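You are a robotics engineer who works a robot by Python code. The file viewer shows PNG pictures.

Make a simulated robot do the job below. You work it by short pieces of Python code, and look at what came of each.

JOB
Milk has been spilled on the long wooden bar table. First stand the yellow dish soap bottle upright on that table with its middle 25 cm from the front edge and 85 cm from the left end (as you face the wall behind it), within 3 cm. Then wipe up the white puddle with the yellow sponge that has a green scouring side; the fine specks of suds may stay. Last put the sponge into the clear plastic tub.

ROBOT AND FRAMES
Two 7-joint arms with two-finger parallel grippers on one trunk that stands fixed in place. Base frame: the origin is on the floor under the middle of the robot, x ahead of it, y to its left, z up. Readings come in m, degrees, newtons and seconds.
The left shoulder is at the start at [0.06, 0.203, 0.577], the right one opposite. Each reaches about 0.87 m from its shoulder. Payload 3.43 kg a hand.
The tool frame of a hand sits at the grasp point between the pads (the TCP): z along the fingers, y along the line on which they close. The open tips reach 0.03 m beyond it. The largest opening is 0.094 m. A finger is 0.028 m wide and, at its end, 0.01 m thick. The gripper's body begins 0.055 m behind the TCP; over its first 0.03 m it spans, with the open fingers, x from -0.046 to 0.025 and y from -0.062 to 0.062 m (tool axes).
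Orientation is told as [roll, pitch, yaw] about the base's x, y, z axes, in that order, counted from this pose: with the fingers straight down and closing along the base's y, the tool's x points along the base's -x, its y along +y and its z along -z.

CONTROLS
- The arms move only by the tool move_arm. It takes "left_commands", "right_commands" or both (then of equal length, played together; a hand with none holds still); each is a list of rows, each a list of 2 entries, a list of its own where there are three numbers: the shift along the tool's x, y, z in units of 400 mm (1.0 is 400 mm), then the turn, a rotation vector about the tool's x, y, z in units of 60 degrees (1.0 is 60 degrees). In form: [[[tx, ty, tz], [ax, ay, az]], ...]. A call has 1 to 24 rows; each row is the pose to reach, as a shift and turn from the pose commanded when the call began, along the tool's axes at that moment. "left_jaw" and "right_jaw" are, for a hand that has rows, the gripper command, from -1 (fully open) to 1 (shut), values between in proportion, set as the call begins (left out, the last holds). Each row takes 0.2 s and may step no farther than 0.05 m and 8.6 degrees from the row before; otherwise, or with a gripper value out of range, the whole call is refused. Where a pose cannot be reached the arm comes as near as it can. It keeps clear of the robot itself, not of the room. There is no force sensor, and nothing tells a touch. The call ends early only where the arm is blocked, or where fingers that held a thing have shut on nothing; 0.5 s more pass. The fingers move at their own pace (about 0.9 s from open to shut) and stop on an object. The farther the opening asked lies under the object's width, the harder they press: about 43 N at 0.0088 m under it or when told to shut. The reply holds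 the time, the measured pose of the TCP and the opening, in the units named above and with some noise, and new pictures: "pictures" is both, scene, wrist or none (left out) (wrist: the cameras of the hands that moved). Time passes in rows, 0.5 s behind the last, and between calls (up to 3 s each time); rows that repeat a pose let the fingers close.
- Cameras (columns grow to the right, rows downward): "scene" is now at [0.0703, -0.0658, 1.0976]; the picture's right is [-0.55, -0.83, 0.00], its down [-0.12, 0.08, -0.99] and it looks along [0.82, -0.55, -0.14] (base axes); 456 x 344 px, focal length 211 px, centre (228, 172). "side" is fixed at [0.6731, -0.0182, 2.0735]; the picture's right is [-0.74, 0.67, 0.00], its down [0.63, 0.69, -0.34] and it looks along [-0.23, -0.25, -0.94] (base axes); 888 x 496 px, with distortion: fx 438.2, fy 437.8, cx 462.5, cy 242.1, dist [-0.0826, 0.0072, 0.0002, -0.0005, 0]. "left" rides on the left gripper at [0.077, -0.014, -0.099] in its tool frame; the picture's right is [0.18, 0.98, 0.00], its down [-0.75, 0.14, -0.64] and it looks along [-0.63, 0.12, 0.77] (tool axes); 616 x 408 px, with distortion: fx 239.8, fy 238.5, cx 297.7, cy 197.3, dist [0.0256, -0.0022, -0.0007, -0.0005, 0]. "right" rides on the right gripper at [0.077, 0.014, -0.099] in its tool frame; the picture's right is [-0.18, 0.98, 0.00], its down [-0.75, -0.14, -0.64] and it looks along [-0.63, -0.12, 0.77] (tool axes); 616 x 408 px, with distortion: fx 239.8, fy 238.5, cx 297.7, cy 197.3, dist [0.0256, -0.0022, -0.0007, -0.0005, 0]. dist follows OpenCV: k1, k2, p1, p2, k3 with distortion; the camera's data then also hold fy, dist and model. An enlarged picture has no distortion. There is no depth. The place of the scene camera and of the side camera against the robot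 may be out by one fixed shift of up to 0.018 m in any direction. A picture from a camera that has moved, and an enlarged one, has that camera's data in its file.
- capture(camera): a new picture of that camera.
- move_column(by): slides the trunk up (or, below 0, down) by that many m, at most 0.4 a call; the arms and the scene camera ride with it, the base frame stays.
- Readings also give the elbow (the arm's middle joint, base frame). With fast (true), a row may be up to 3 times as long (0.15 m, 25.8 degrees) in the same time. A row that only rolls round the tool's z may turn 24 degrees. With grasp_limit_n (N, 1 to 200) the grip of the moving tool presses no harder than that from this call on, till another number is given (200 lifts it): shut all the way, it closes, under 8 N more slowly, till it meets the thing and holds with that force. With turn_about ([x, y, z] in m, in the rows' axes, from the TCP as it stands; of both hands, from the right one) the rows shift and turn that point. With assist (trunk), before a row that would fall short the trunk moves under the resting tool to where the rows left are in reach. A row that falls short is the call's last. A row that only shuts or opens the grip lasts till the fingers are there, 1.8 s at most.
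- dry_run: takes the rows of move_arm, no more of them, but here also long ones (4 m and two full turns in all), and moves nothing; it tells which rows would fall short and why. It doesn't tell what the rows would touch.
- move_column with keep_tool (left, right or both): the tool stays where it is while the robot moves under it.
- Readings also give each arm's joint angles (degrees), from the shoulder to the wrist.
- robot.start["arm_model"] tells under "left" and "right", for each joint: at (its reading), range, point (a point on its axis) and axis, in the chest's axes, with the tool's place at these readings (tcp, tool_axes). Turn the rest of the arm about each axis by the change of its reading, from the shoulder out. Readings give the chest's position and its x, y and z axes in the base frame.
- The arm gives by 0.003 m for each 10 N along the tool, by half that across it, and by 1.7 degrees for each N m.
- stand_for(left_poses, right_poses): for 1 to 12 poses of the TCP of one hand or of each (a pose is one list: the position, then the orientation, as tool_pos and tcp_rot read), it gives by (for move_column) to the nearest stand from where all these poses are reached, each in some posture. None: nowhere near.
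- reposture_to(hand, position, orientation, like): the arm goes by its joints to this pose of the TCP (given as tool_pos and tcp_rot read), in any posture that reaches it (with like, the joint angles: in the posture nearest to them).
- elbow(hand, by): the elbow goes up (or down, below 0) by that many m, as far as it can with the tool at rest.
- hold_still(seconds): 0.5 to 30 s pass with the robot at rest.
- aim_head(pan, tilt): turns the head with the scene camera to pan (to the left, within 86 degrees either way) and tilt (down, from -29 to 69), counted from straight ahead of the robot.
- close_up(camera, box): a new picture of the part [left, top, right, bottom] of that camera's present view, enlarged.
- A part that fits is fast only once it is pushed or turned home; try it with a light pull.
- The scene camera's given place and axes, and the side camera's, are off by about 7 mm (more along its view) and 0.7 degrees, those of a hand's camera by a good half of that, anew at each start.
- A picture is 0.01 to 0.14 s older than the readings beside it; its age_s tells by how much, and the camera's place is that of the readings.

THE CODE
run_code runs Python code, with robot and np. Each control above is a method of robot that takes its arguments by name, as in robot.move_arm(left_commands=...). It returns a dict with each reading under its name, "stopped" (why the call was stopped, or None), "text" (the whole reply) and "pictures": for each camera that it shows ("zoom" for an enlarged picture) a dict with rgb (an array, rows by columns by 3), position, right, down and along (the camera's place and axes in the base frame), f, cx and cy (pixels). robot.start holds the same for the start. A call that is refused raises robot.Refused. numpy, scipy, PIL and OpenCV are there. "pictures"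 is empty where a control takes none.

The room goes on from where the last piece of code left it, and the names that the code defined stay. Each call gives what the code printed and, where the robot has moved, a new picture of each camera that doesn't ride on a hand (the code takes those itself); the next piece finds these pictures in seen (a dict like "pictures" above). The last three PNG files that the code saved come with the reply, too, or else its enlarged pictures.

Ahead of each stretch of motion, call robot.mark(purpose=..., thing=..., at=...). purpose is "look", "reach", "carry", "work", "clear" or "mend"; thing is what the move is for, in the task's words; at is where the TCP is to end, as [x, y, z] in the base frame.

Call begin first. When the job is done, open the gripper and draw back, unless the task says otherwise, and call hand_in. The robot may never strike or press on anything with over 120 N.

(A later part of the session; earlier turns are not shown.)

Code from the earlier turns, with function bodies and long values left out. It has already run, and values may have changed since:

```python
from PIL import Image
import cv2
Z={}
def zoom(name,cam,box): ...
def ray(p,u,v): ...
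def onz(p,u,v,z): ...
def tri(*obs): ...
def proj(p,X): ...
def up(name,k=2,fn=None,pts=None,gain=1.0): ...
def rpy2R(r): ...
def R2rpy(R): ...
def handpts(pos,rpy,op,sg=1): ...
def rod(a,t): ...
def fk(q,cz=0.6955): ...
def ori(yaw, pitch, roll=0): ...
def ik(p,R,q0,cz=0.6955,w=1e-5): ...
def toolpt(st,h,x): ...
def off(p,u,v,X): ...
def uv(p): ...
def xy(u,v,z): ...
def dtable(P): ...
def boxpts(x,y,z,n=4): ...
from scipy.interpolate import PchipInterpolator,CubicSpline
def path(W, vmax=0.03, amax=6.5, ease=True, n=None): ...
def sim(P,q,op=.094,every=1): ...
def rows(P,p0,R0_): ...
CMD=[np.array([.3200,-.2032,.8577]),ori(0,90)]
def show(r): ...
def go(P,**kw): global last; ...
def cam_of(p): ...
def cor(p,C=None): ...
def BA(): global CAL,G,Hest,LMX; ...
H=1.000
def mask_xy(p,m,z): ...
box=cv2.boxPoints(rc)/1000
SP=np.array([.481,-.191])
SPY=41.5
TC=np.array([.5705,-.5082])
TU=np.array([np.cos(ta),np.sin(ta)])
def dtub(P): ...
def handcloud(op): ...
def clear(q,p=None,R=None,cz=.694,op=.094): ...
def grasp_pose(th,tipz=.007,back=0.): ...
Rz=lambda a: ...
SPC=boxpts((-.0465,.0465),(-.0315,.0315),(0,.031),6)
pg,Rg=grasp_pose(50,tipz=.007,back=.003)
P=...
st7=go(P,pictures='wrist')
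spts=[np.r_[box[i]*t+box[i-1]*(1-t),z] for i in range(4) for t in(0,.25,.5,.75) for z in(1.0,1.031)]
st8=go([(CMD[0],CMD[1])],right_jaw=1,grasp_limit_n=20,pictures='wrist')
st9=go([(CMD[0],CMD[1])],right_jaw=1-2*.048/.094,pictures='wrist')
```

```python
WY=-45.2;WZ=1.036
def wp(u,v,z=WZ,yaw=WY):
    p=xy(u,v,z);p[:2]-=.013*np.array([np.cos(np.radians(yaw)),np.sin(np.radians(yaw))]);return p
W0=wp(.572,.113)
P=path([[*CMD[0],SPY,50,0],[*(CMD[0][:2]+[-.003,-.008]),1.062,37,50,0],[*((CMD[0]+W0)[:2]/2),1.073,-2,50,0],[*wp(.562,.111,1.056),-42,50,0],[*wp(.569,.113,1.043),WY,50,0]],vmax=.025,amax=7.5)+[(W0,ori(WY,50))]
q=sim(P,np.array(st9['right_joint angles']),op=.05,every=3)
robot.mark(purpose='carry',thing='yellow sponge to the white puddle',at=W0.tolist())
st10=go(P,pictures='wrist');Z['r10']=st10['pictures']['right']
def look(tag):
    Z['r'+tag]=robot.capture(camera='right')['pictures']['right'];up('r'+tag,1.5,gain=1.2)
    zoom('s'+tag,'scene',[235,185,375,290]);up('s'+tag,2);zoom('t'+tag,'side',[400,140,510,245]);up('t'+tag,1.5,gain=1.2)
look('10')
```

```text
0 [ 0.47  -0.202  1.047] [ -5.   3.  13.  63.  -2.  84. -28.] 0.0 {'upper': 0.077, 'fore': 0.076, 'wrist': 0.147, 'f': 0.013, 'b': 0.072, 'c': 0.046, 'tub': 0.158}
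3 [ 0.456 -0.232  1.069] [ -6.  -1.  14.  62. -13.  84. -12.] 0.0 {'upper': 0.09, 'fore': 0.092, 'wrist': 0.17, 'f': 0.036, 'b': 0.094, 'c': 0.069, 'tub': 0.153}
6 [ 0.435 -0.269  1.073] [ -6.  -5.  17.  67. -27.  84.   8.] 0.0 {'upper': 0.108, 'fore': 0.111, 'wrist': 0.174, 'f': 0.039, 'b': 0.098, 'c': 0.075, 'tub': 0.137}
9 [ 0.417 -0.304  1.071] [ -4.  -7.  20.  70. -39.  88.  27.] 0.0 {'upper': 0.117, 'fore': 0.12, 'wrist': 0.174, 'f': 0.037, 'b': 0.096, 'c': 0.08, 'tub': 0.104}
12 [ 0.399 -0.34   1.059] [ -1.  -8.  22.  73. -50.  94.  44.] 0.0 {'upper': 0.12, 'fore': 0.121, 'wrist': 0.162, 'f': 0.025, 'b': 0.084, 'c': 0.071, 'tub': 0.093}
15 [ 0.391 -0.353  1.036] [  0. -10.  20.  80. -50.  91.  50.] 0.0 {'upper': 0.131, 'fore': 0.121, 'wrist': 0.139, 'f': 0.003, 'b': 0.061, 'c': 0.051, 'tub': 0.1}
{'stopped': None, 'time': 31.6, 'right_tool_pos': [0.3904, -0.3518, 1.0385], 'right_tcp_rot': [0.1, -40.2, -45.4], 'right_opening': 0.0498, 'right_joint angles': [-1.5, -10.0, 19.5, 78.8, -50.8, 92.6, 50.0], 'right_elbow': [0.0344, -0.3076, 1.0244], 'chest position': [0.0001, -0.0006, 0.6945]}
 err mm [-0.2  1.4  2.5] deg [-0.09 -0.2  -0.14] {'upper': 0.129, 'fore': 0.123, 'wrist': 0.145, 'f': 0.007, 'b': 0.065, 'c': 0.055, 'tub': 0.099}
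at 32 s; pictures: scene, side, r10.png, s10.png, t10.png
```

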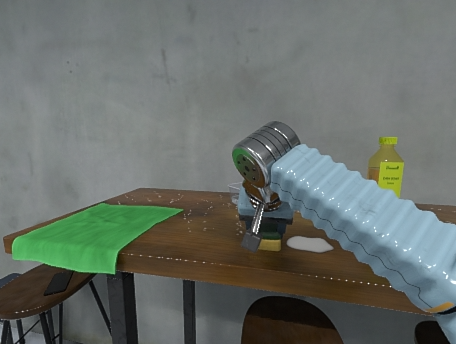

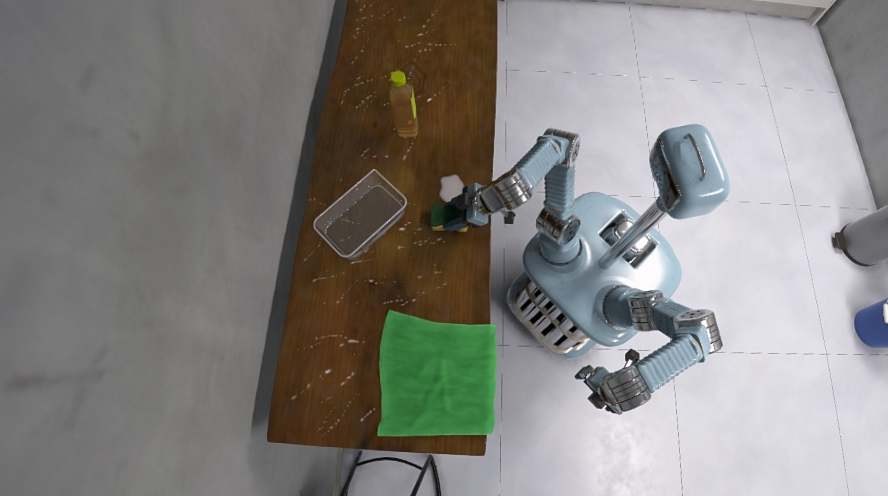

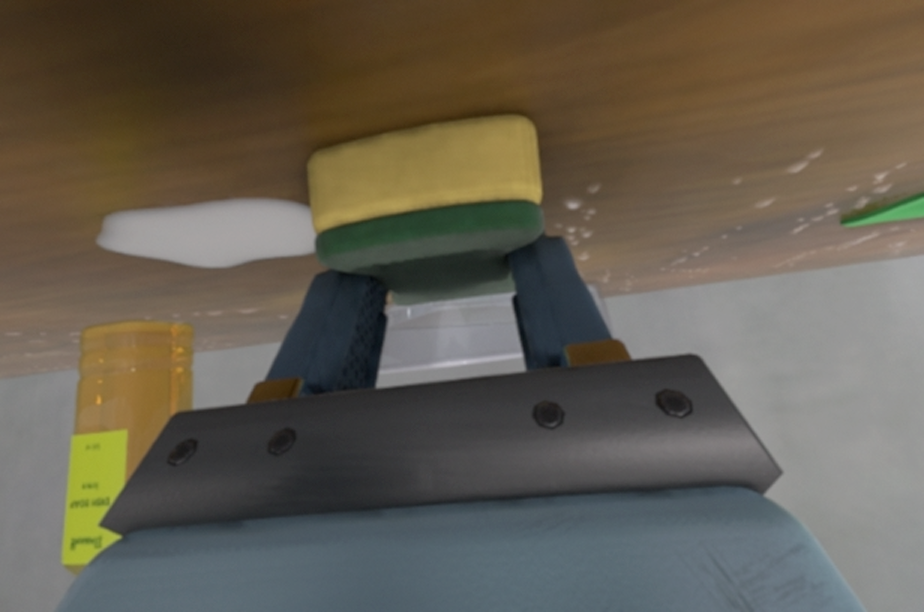

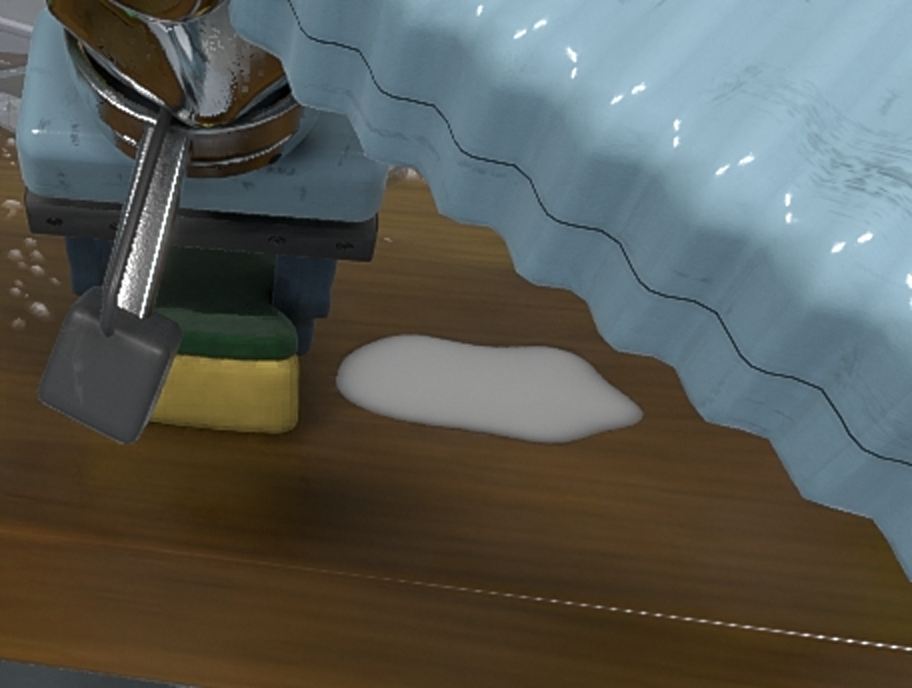

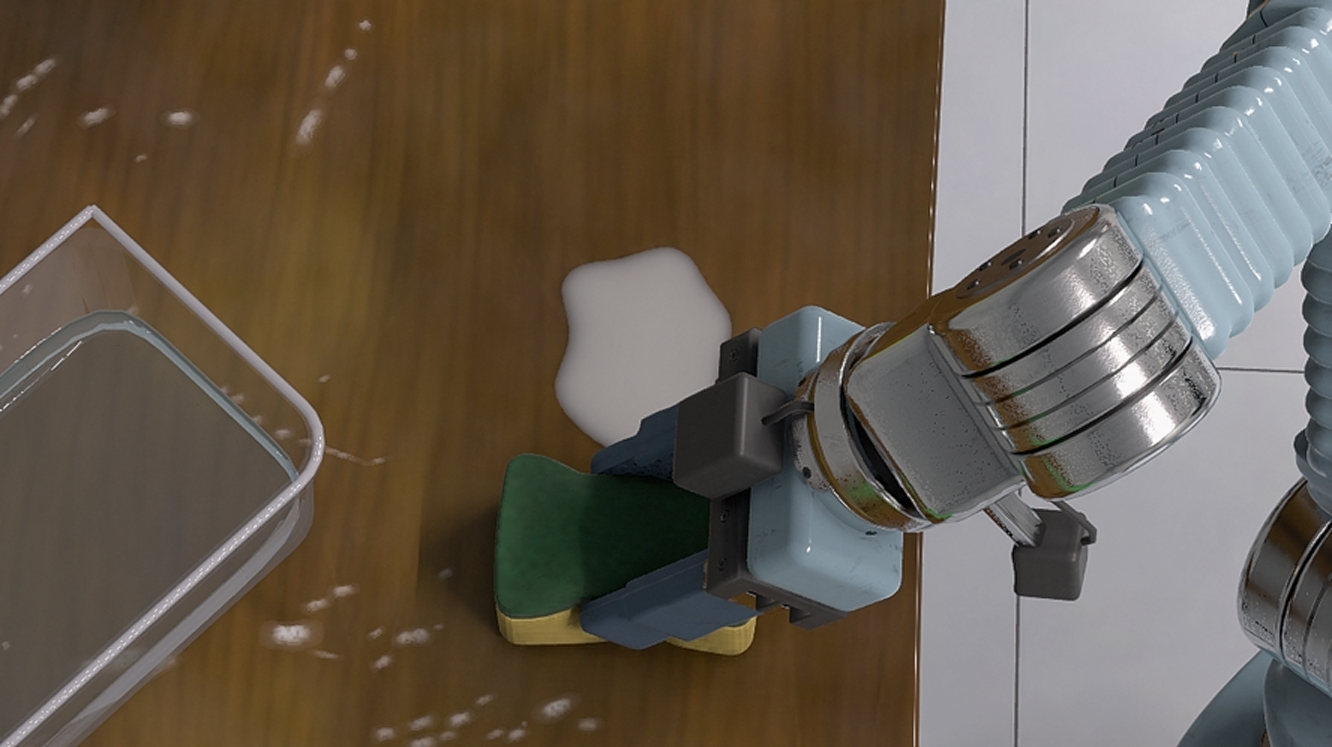

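```python
P=[(wp(u,.113),ori(WY,50)) for u in np.linspace(.572,.75,25)[1:]]
robot.mark(purpose='work',thing='wipe the white puddle with the yellow sponge',at=P[-1][0].tolist())
st11=go(P);look('11')
```

```text
{'stopped': None, 'time': 36.9, 'right_tool_pos': [0.2652, -0.476, 1.0379], 'right_tcp_rot': [0.2, -40.0, -45.3], 'right_opening': 0.0499, 'right_joint angles': [-2.0, -27.7, -0.3, 82.6, -44.8, 88.2, 27.4], 'right_elbow': [-0.0697, -0.321, 0.995], 'chest position': [-0.0001, -0.0007, 0.6943]}
 err mm [0.9 2.6 1.9] deg [ 0.11 -0.11  0.03] {'upper': 0.192, 'fore': 0.134, 'wrist': 0.145, 'f': 0.006, 'b': 0.064, 'c': 0.055, 'tub': 0.15}
at 37 s; pictures: scene, side, r11.png, s11.png, t11.png
```

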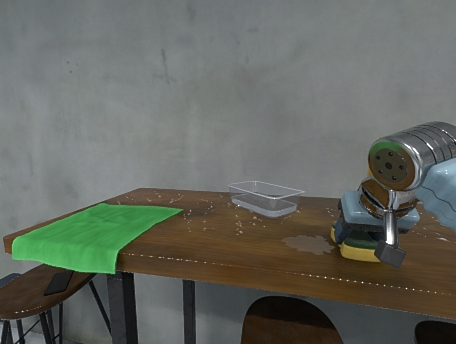

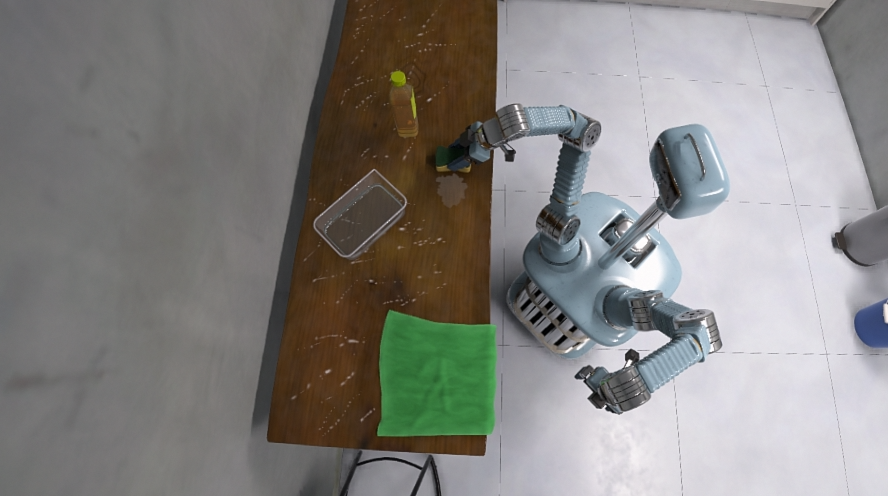

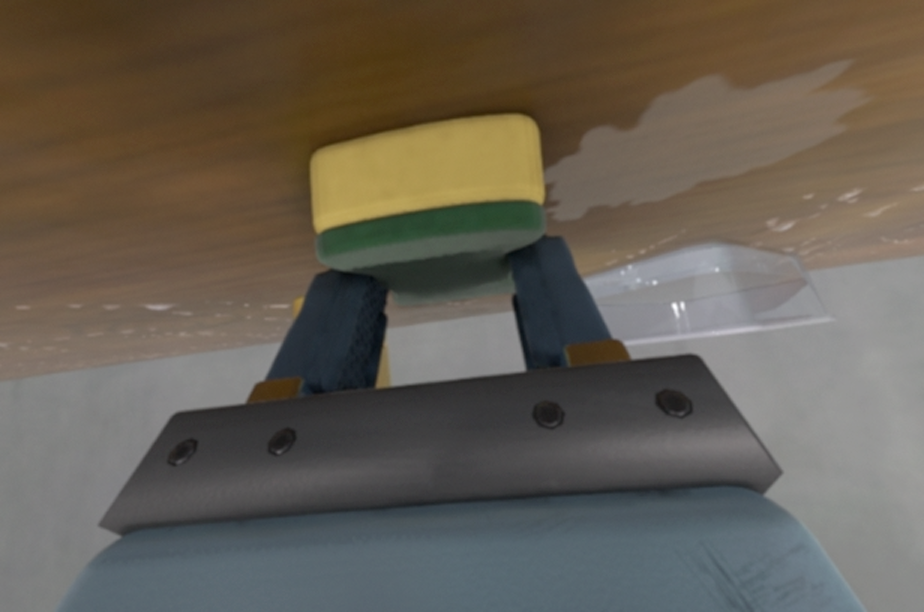

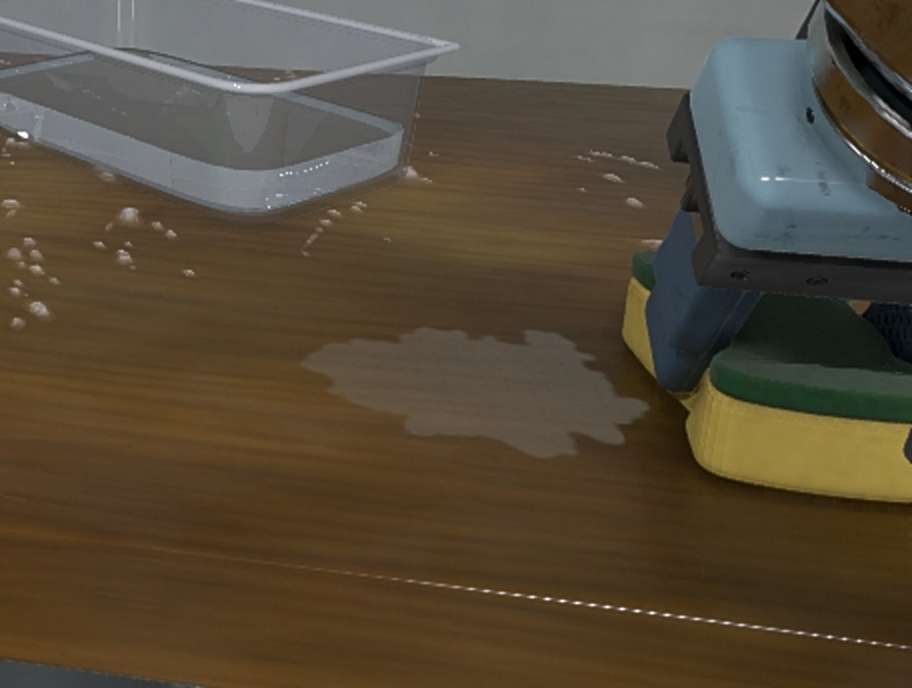

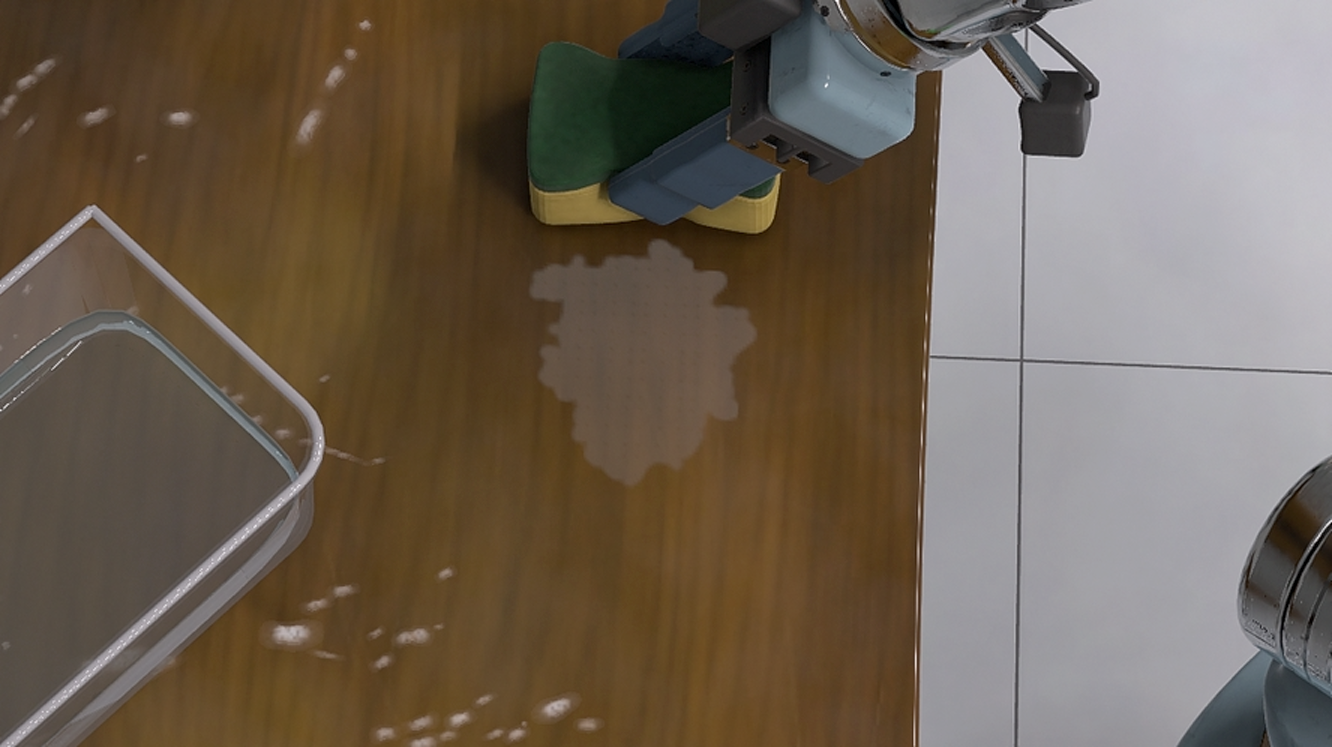

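```python
WZ=1.034
P=[(wp(u,.117,WZ),ori(WY,50)) for u in np.linspace(.75,.565,25)[1:]]
robot.mark(purpose='work',thing='wipe the white puddle with the yellow sponge',at=P[-1][0].tolist())
st12=go(P);look('12')
```

```text
{'stopped': None, 'time': 42.2, 'right_tool_pos': [0.3986, -0.3531, 1.037], 'right_tcp_rot': [-0.2, -39.9, -45.2], 'right_opening': 0.0497, 'right_joint angles': [-1.4, -8.9, 19.5, 78.0, -51.3, 92.7, 50.0], 'right_elbow': [0.0395, -0.3092, 1.0242], 'chest position': [-0.0002, -0.0008, 0.6943]}
 err mm [ 0.2 -2.   3. ] deg [-0.04  0.18 -0.13] {'upper': 0.124, 'fore': 0.119, 'wrist': 0.143, 'f': 0.005, 'b': 0.064, 'c': 0.05, 'tub': 0.093}
at 42 s; pictures: scene, side, r12.png, s12.png, t12.png
```

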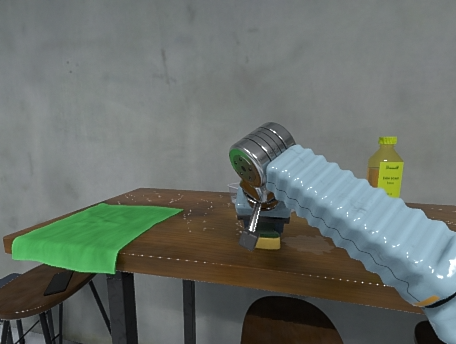

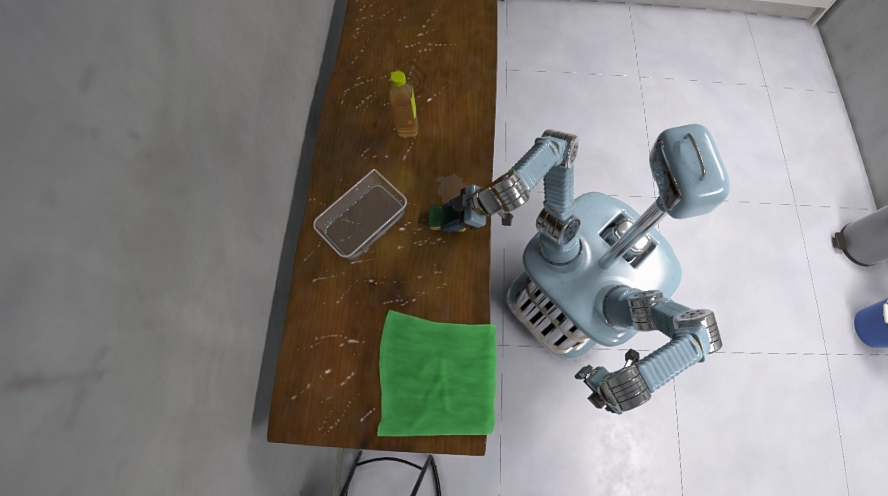

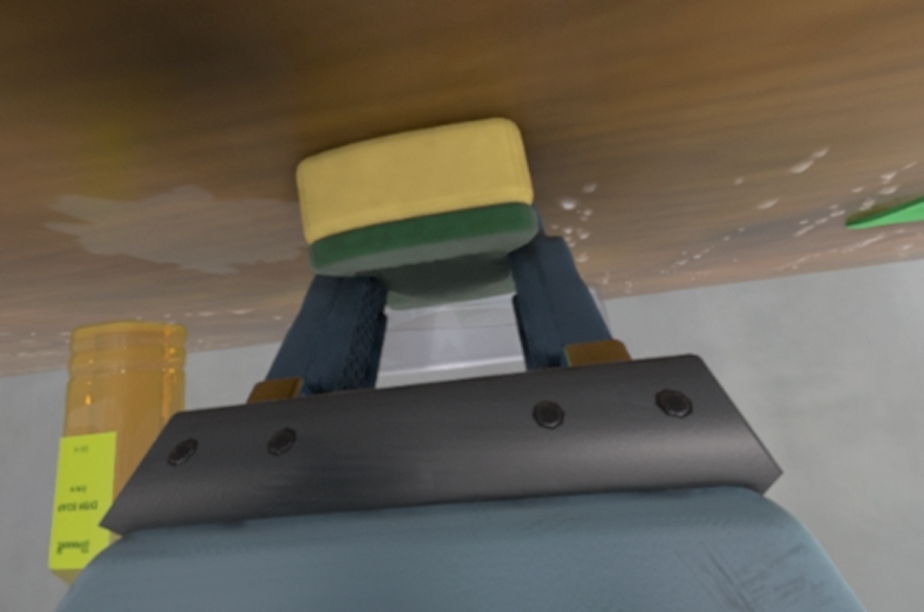

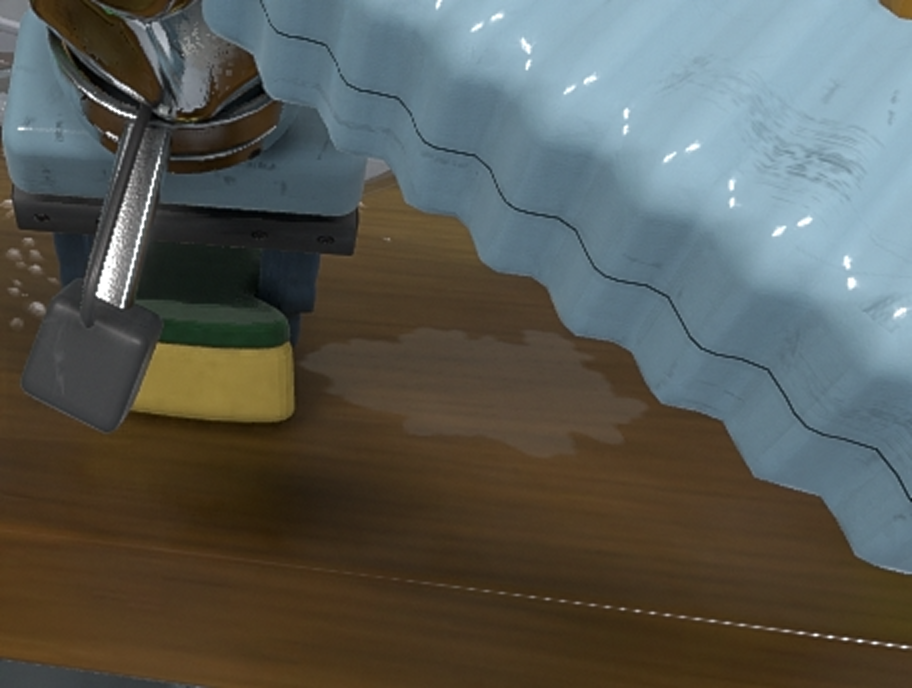

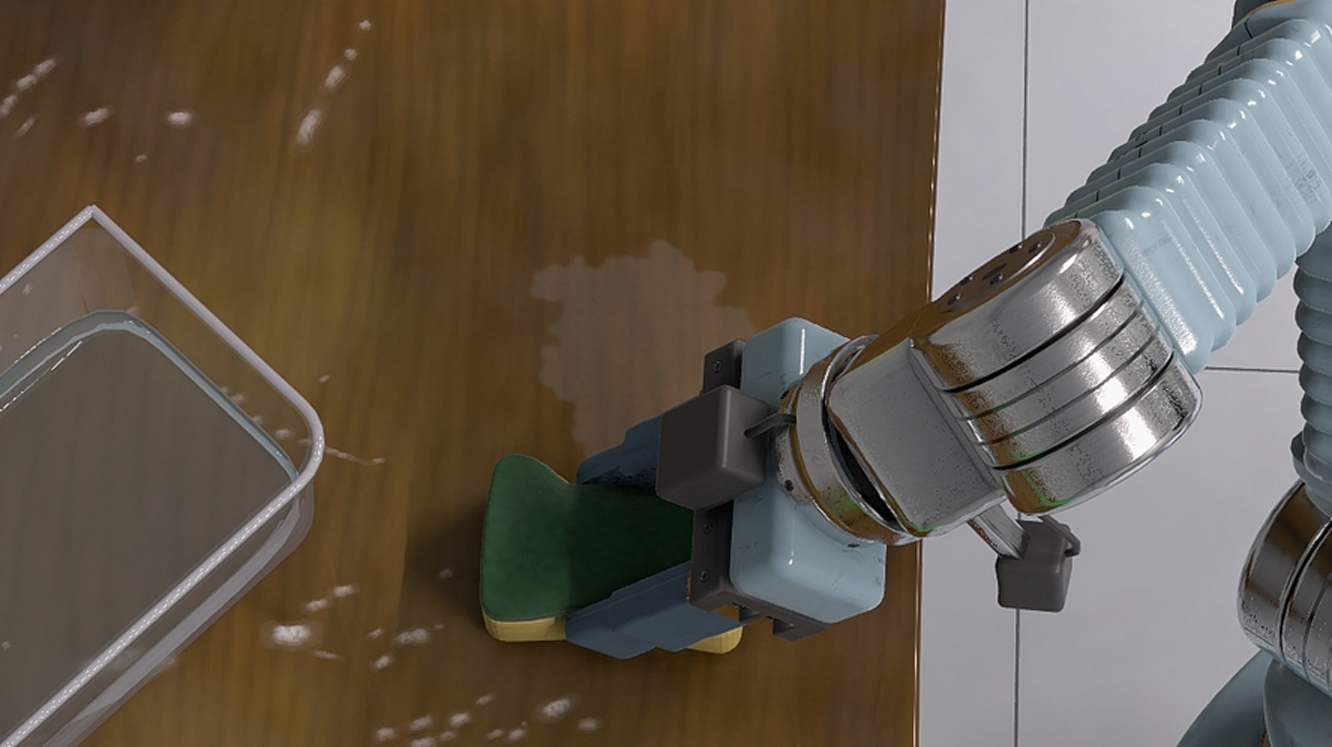

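```python
def strokes(us,vs,n):
    P=[]
    for i in range(len(us)-1):
        for k in range(1,n+1):
            t=k/n;t=.5*t+.5*(1-np.cos(np.pi*t))/2
            P.append((wp(us[i]+(us[i+1]-us[i])*t,vs[i],WZ),ori(WY,50)))
    return P
P=strokes([.565,.745,.57,.755],[.115,.118,.115],8)
robot.mark(purpose='work',thing='wipe the white puddle with the yellow sponge',at=P[-1][0].tolist())
st13=go(P);look('13')
```

```text
{'stopped': None, 'time': 47.4, 'right_tool_pos': [0.2617, -0.4823, 1.0363], 'right_tcp_rot': [0.4, -40.0, -45.3], 'right_opening': 0.0497, 'right_joint angles': [-2.4, -28.2, -1.4, 82.7, -44.7, 87.7, 26.5], 'right_elbow': [-0.0711, -0.3181, 0.9918], 'chest position': [-0.0001, -0.0006, 0.694]}
 err mm [-0.4  1.2  2.3] deg [ 0.22 -0.22  0.16] {'upper': 0.193, 'fore': 0.132, 'wrist': 0.143, 'f': 0.004, 'b': 0.063, 'c': 0.052, 'tub': 0.154}
at 47 s; pictures: scene, side, r13.png, s13.png, t13.png
```

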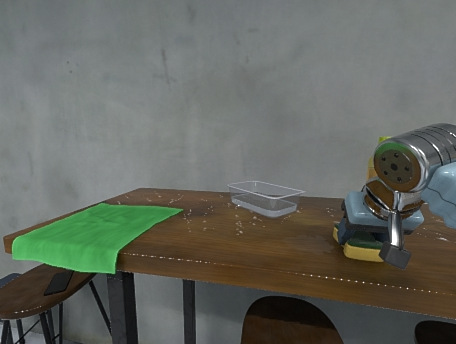

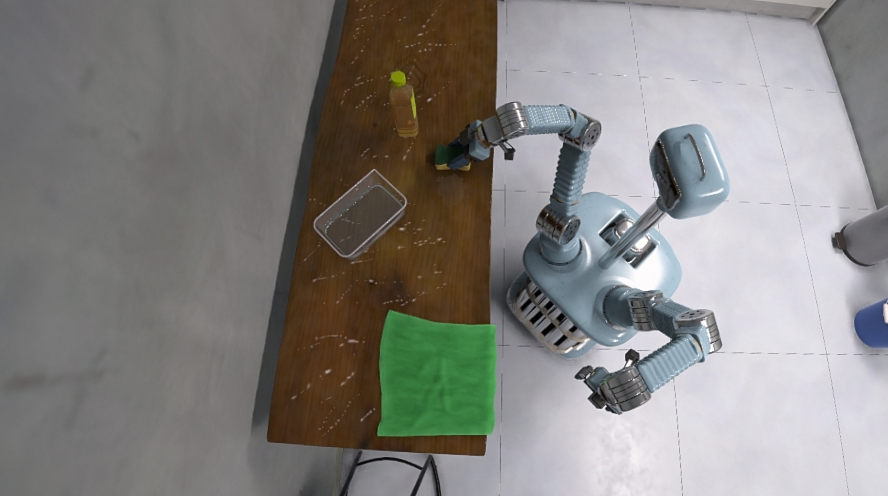

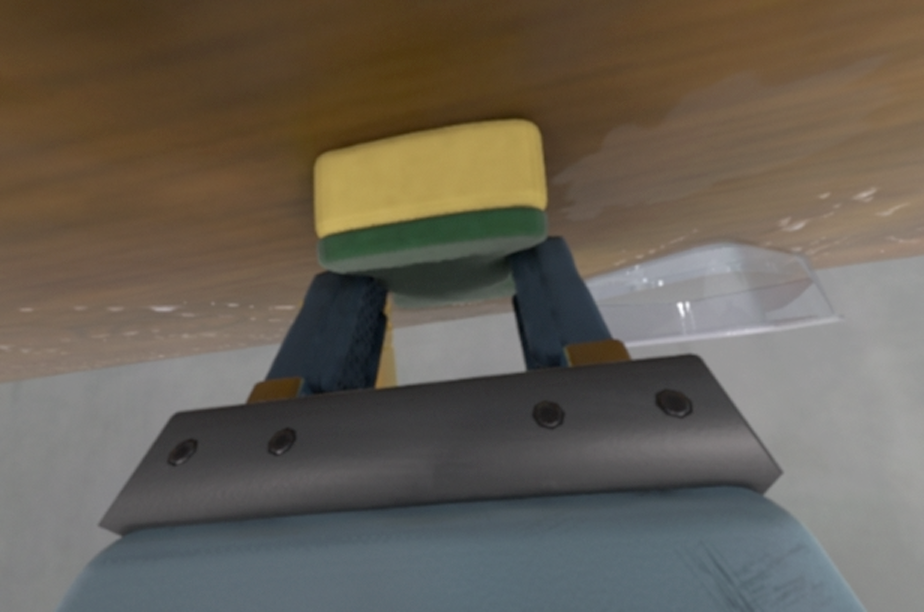

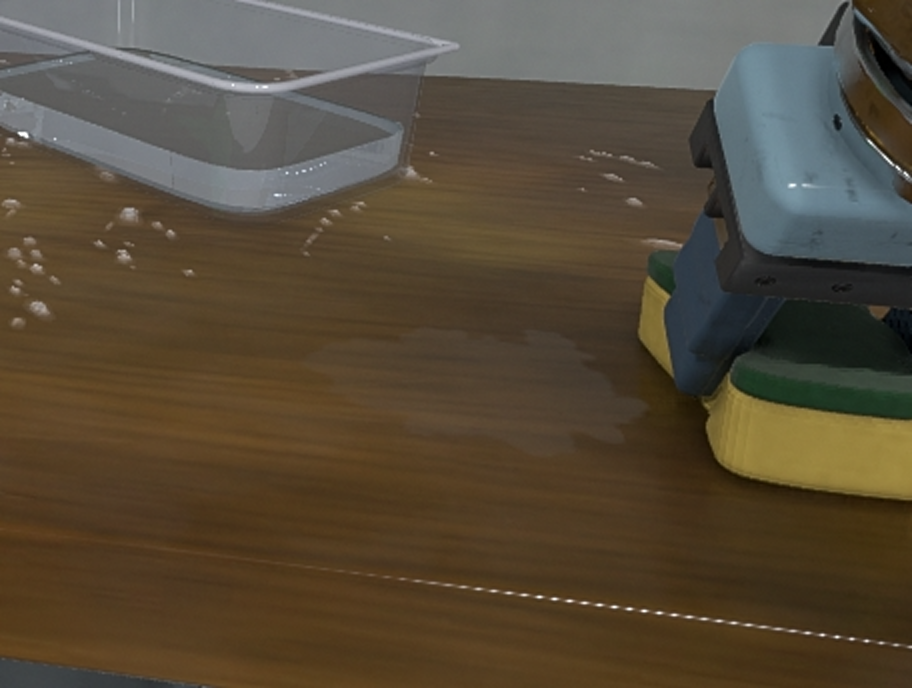

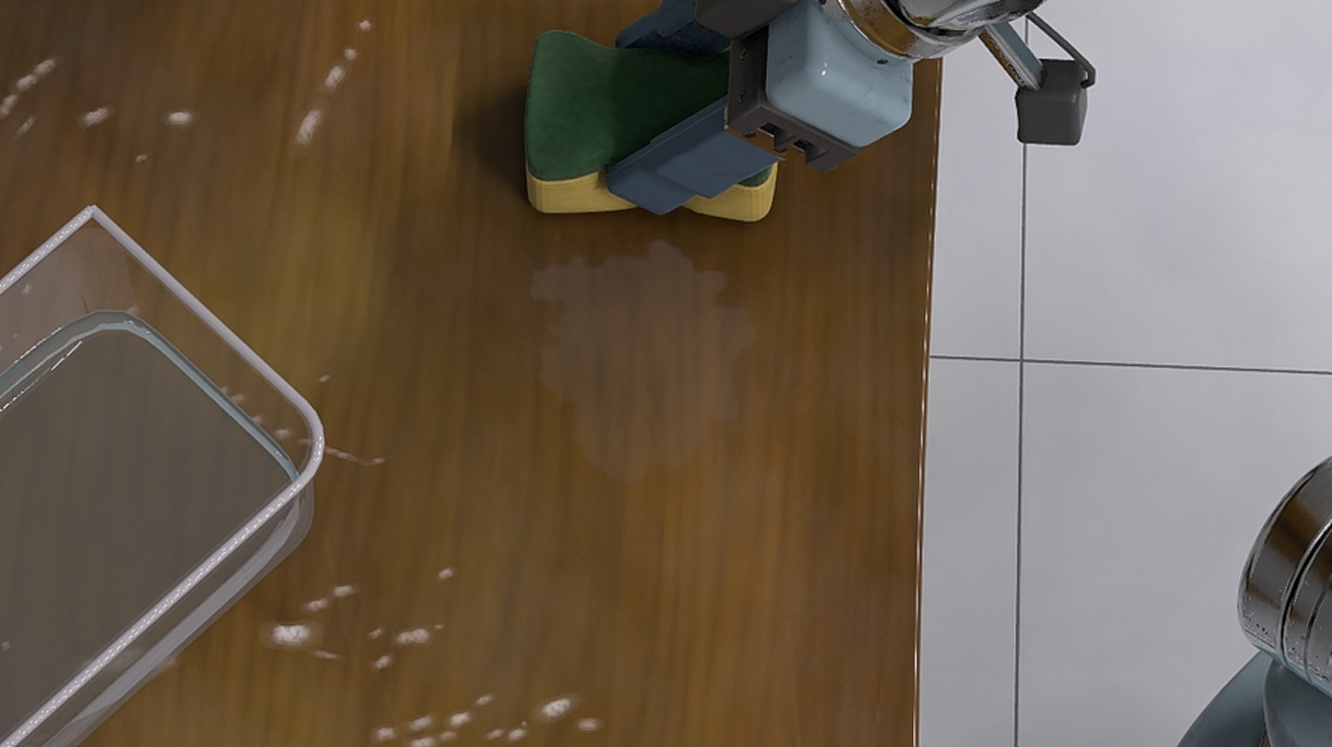

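```python
def film(tag):
    im=Z['t'+tag]['rgb'].astype(float);lin=(im/255)**2.2
    a=im[180:215,400:450].mean((0,1));b=(im[180:215,315:345].mean((0,1))+im[160:190,510:540].mean((0,1)))/2
    ims=Z['s'+tag]['rgb'].astype(float);c=ims[178:205,205:285].mean((0,1));d_=(ims[148:160,205:235].mean((0,1))+ims[232:245,205:285].mean((0,1)))/2
    print(tag,a.round(1),b.round(1),c.round(1),d_.round(1))
for t in('10','11','12','13'): film(t)
```

```text
10 [138.  131.5 129.9] [69.3 46.9 23.4] [146.5 146.9 145.3] [75.7 58.  37. ]
11 [78.9 65.2 54.3] [59.5 39.6 18.1] [90.2 79.2 66.4] [77.5 59.2 37.4]
12 [76.  58.5 43.5] [68.9 46.6 23.3] [83.2 70.2 55.8] [76.1 58.3 37.1]
13 [65.3 48.3 33. ] [61.1 40.6 18.6] [79.8 64.9 48.2] [78.7 60.  37.7]
at 47 s; pictures: none, as the robot has not moved
```

```python
robot.mark(purpose='work',thing='wipe the white puddle with the yellow sponge',at=wp(.755,.116,WZ).tolist())
f=PchipInterpolator([0,3,12,24,35,45,48],[.755,.70,.622,.696,.622,.70,.755])
P=[(wp(float(f(k)),.116+.002*np.sin(k*np.pi/12),WZ),ori(WY,50)) for k in range(1,49)]
go(P[:24]);st14=go(P[24:]);look('14');film('14')
```

```text
{'stopped': None, 'time': 52.6, 'right_tool_pos': [0.305, -0.4412, 1.0365], 'right_tcp_rot': [0.2, -40.0, -45.3], 'right_opening': 0.0497, 'right_joint angles': [-0.4, -23.5, 5.6, 83.3, -45.1, 87.9, 34.0], 'right_elbow': [-0.0424, -0.3156, 1.0032], 'chest position': [-0.0001, -0.0005, 0.694]}
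 err mm [0.3 1.5 2.5] deg [ 0.11 -0.11  0.03] {'upper': 0.18, 'fore': 0.132, 'wrist': 0.143, 'f': 0.004, 'b': 0.063, 'c': 0.051, 'tub': 0.116}
{'stopped': None, 'time': 57.9, 'right_tool_pos': [0.2627, -0.4833, 1.0365], 'right_tcp_rot': [0.4, -40.0, -45.5], 'right_opening': 0.0497, 'right_joint angles': [-2.0, -28.0, -1.6, 82.5, -44.5, 87.5, 26.1], 'right_elbow': [-0.0681, -0.3182, 0.9949], 'chest position': [0.0005, 0.0012, 0.6933]}
 err mm [-0.1  0.9  2.5] deg [ 0.22 -0.22 -0.04] {'upper': 0.193, 'fore': 0.13, 'wrist': 0.141, 'f': 0.004, 'b': 0.063, 'c': 0.051, 'tub': 0.153}
14 [61.5 41.8 22. ] [61.7 41.  18.8] [77.  59.7 39.7] [78.9 60.2 37.6]
at 58 s; pictures: scene, side, r14.png, s14.png, t14.png
```

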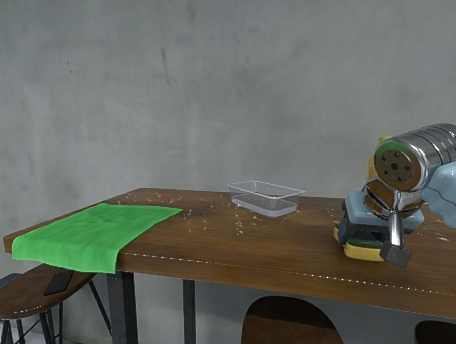

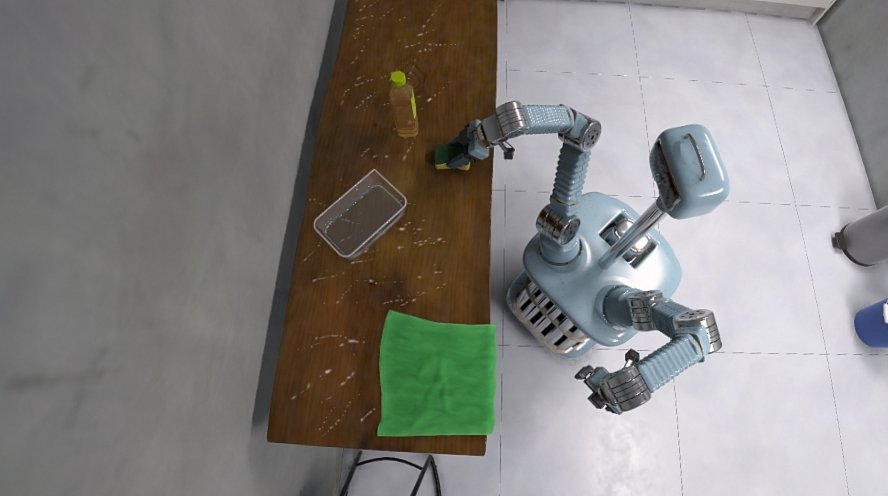

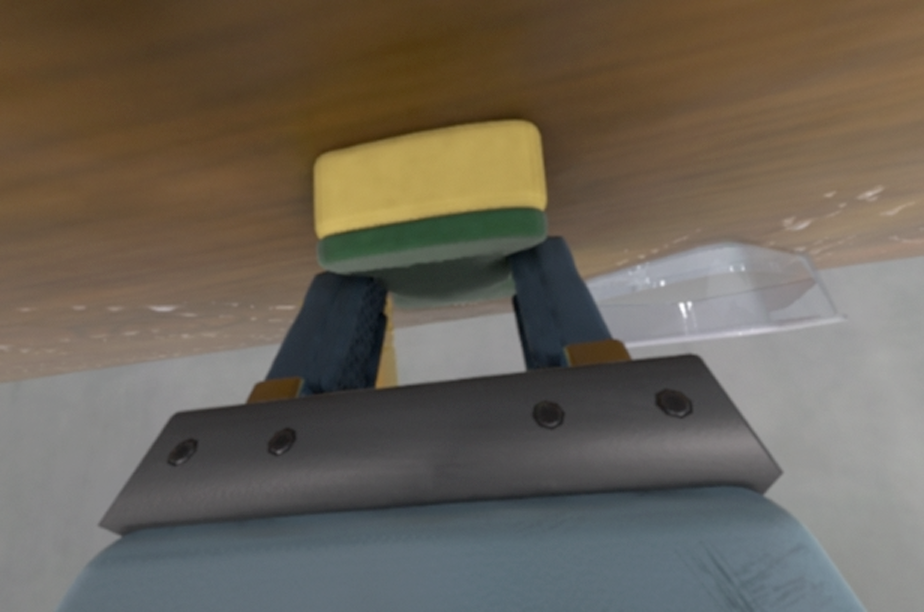

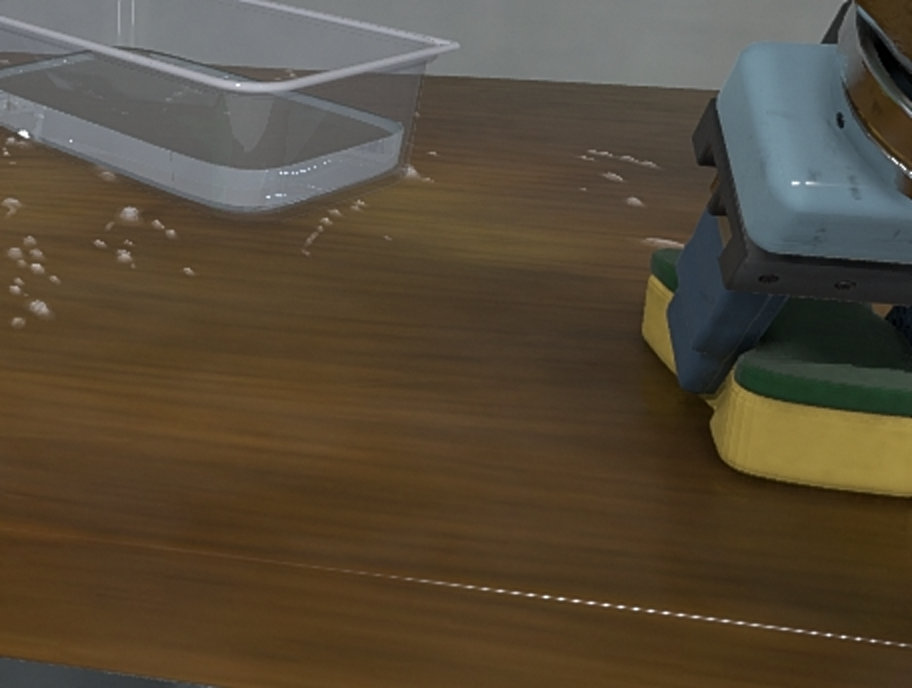

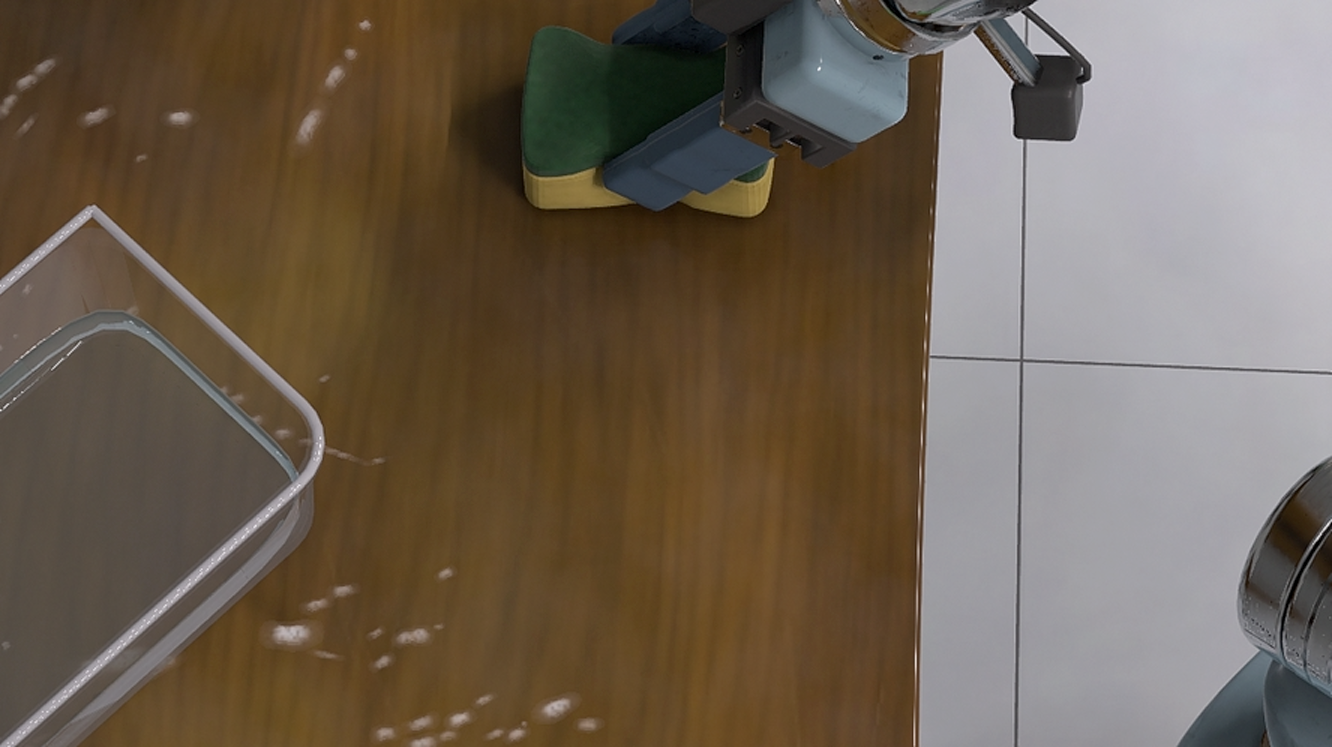

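```python
ims=[np.clip((cv2.GaussianBlur(Z['t'+t]['rgb'][100:400,280:600,2].astype(np.float32),(0,0),1.2)-10)*9,0,255).astype(np.uint8) for t in('13','14')]
Image.fromarray(cv2.resize(np.hstack(ims),None,fx=2,fy=2)).save('c.png')
St=(SPC@Rz(SPY).T+np.r_[SP,H]-pg)@Rg
HC=np.vstack(list(handcloud(.074).values()))
qn=np.array(st14['right_joint angles'])
def tubpath(p,yw,pt):
    return path([[*CMD[0],WY,50,0],[CMD[0][0]+.012,CMD[0][1]+.006,1.068,-43,49,0],[.385,-.470,1.122,-22,36,0],[p[0]-.028,p[1]+.007,1.122,yw-2,min(pt,25),0],[p[0]-.001,p[1],1.098,yw,min(pt,27),0],[*p,yw,pt,0]],vmax=.022)
for pt in (26,29,32,35):
  for yw in (3,-2,-6):
    R=ori(yw,pt);best=None;A=HC@R.T;B=St@R.T
    for z in np.arange(1.05,1.09,.002):
        for x in np.arange(.506,.54,.003):
            for y in np.arange(-.504,-.515,-.002):
                p=np.array([x,y,z])
                if dtub(p+B).min()>.007 and np.abs(((p+B)[:,:2]-TC)@TU).max()<.097 and dtub(p+A).min()>.008:
                    sc=np.hypot(x-.06,y+.2)
                    if best is None or sc<best[0]: best=(sc,p)
        if best: break
    if best:
        p=best[1];q=qn.copy()
        for a,b in tubpath(p,yw,pt): q,e=ik(a,b,q,.694)
        print(pt,yw,p,'low',(p+B)[:,2].min().round(3),q.round(0),round(e,4),clear(q,p,R,op=.074))
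```

```text
26 3 [ 0.539 -0.51   1.066] low 1.017 [  7.   9. -25.  48.  27.  63. -43.] 0.0 {'upper': 0.029, 'fore': 0.015, 'wrist': 0.101, 'f': 0.04, 'b': 0.069, 'c': 0.012, 'tub': 0.008}
26 -2 [ 0.539 -0.51   1.068] low 1.019 [  3.   6. -24.  52.  19.  58. -36.] 0.0 {'upper': 0.041, 'fore': 0.025, 'wrist': 0.103, 'f': 0.042, 'b': 0.071, 'c': 0.014, 'tub': 0.009}
26 -6 [ 0.539 -0.51   1.07 ] low 1.021 [  1.   5. -23.  54.  11.  54. -30.] 0.0 {'upper': 0.047, 'fore': 0.031, 'wrist': 0.105, 'f': 0.044, 'b': 0.073, 'c': 0.016, 'tub': 0.009}
29 3 [ 0.536 -0.51   1.064] low 1.016 [  6.  10. -26.  45.  25.  67. -41.] 0.0 {'upper': 0.022, 'fore': 0.01, 'wrist': 0.108, 'f': 0.037, 'b': 0.07, 'c': 0.016, 'tub': 0.008}
29 -2 [ 0.539 -0.51   1.064] low 1.016 [  3.   8. -25.  48.  17.  62. -35.] 0.0 {'upper': 0.033, 'fore': 0.02, 'wrist': 0.108, 'f': 0.037, 'b': 0.07, 'c': 0.016, 'tub': 0.008}
29 -6 [ 0.512 -0.512  1.068] low 1.02 [ -4.   2. -28.  55.   9.  58. -29.] 0.0 {'upper': 0.06, 'fore': 0.043, 'wrist': 0.112, 'f': 0.041, 'b': 0.074, 'c': 0.02, 'tub': 0.008}
32 3 [ 0.539 -0.51   1.06 ] low 1.013 [  8.  13. -26.  39.  25.  72. -39.] 0.0 {'upper': 0.01, 'fore': -0.001, 'wrist': 0.114, 'f': 0.032, 'b': 0.069, 'c': 0.019, 'tub': 0.009}
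32 -2 [ 0.539 -0.51   1.06 ] low 1.013 [  4.  10. -26.  44.  17.  66. -34.] 0.0 {'upper': 0.024, 'fore': 0.013, 'wrist': 0.114, 'f': 0.032, 'b': 0.069, 'c': 0.019, 'tub': 0.008}
32 -6 [ 0.515 -0.512  1.066] low 1.019 [ -3.   5. -28.  51.   9.  63. -29.] 0.0 {'upper': 0.049, 'fore': 0.036, 'wrist': 0.12, 'f': 0.038, 'b': 0.075, 'c': 0.025, 'tub': 0.009}
35 3 [ 0.539 -0.51   1.056] low 1.01 [  9.  16. -27.  34.  25.  77. -38.] 0.0 {'upper': -0.002, 'fore': -0.012, 'wrist': 0.119, 'f': 0.027, 'b': 0.068, 'c': 0.022, 'tub': 0.009}
35 -2 [ 0.536 -0.51   1.058] low 1.012 [  4.  13. -27.  40.  17.  71. -33.] 0.0 {'upper': 0.015, 'fore': 0.006, 'wrist': 0.121, 'f': 0.029, 'b': 0.07, 'c': 0.024, 'tub': 0.008}
35 -6 [ 0.515 -0.512  1.064] low 1.018 [ -2.   8. -29.  46.  10.  68. -28.] 0.0 {'upper': 0.038, 'fore': 0.029, 'wrist': 0.127, 'f': 0.035, 'b': 0.076, 'c': 0.03, 'tub': 0.009}
at 58 s; pictures: c.png
```

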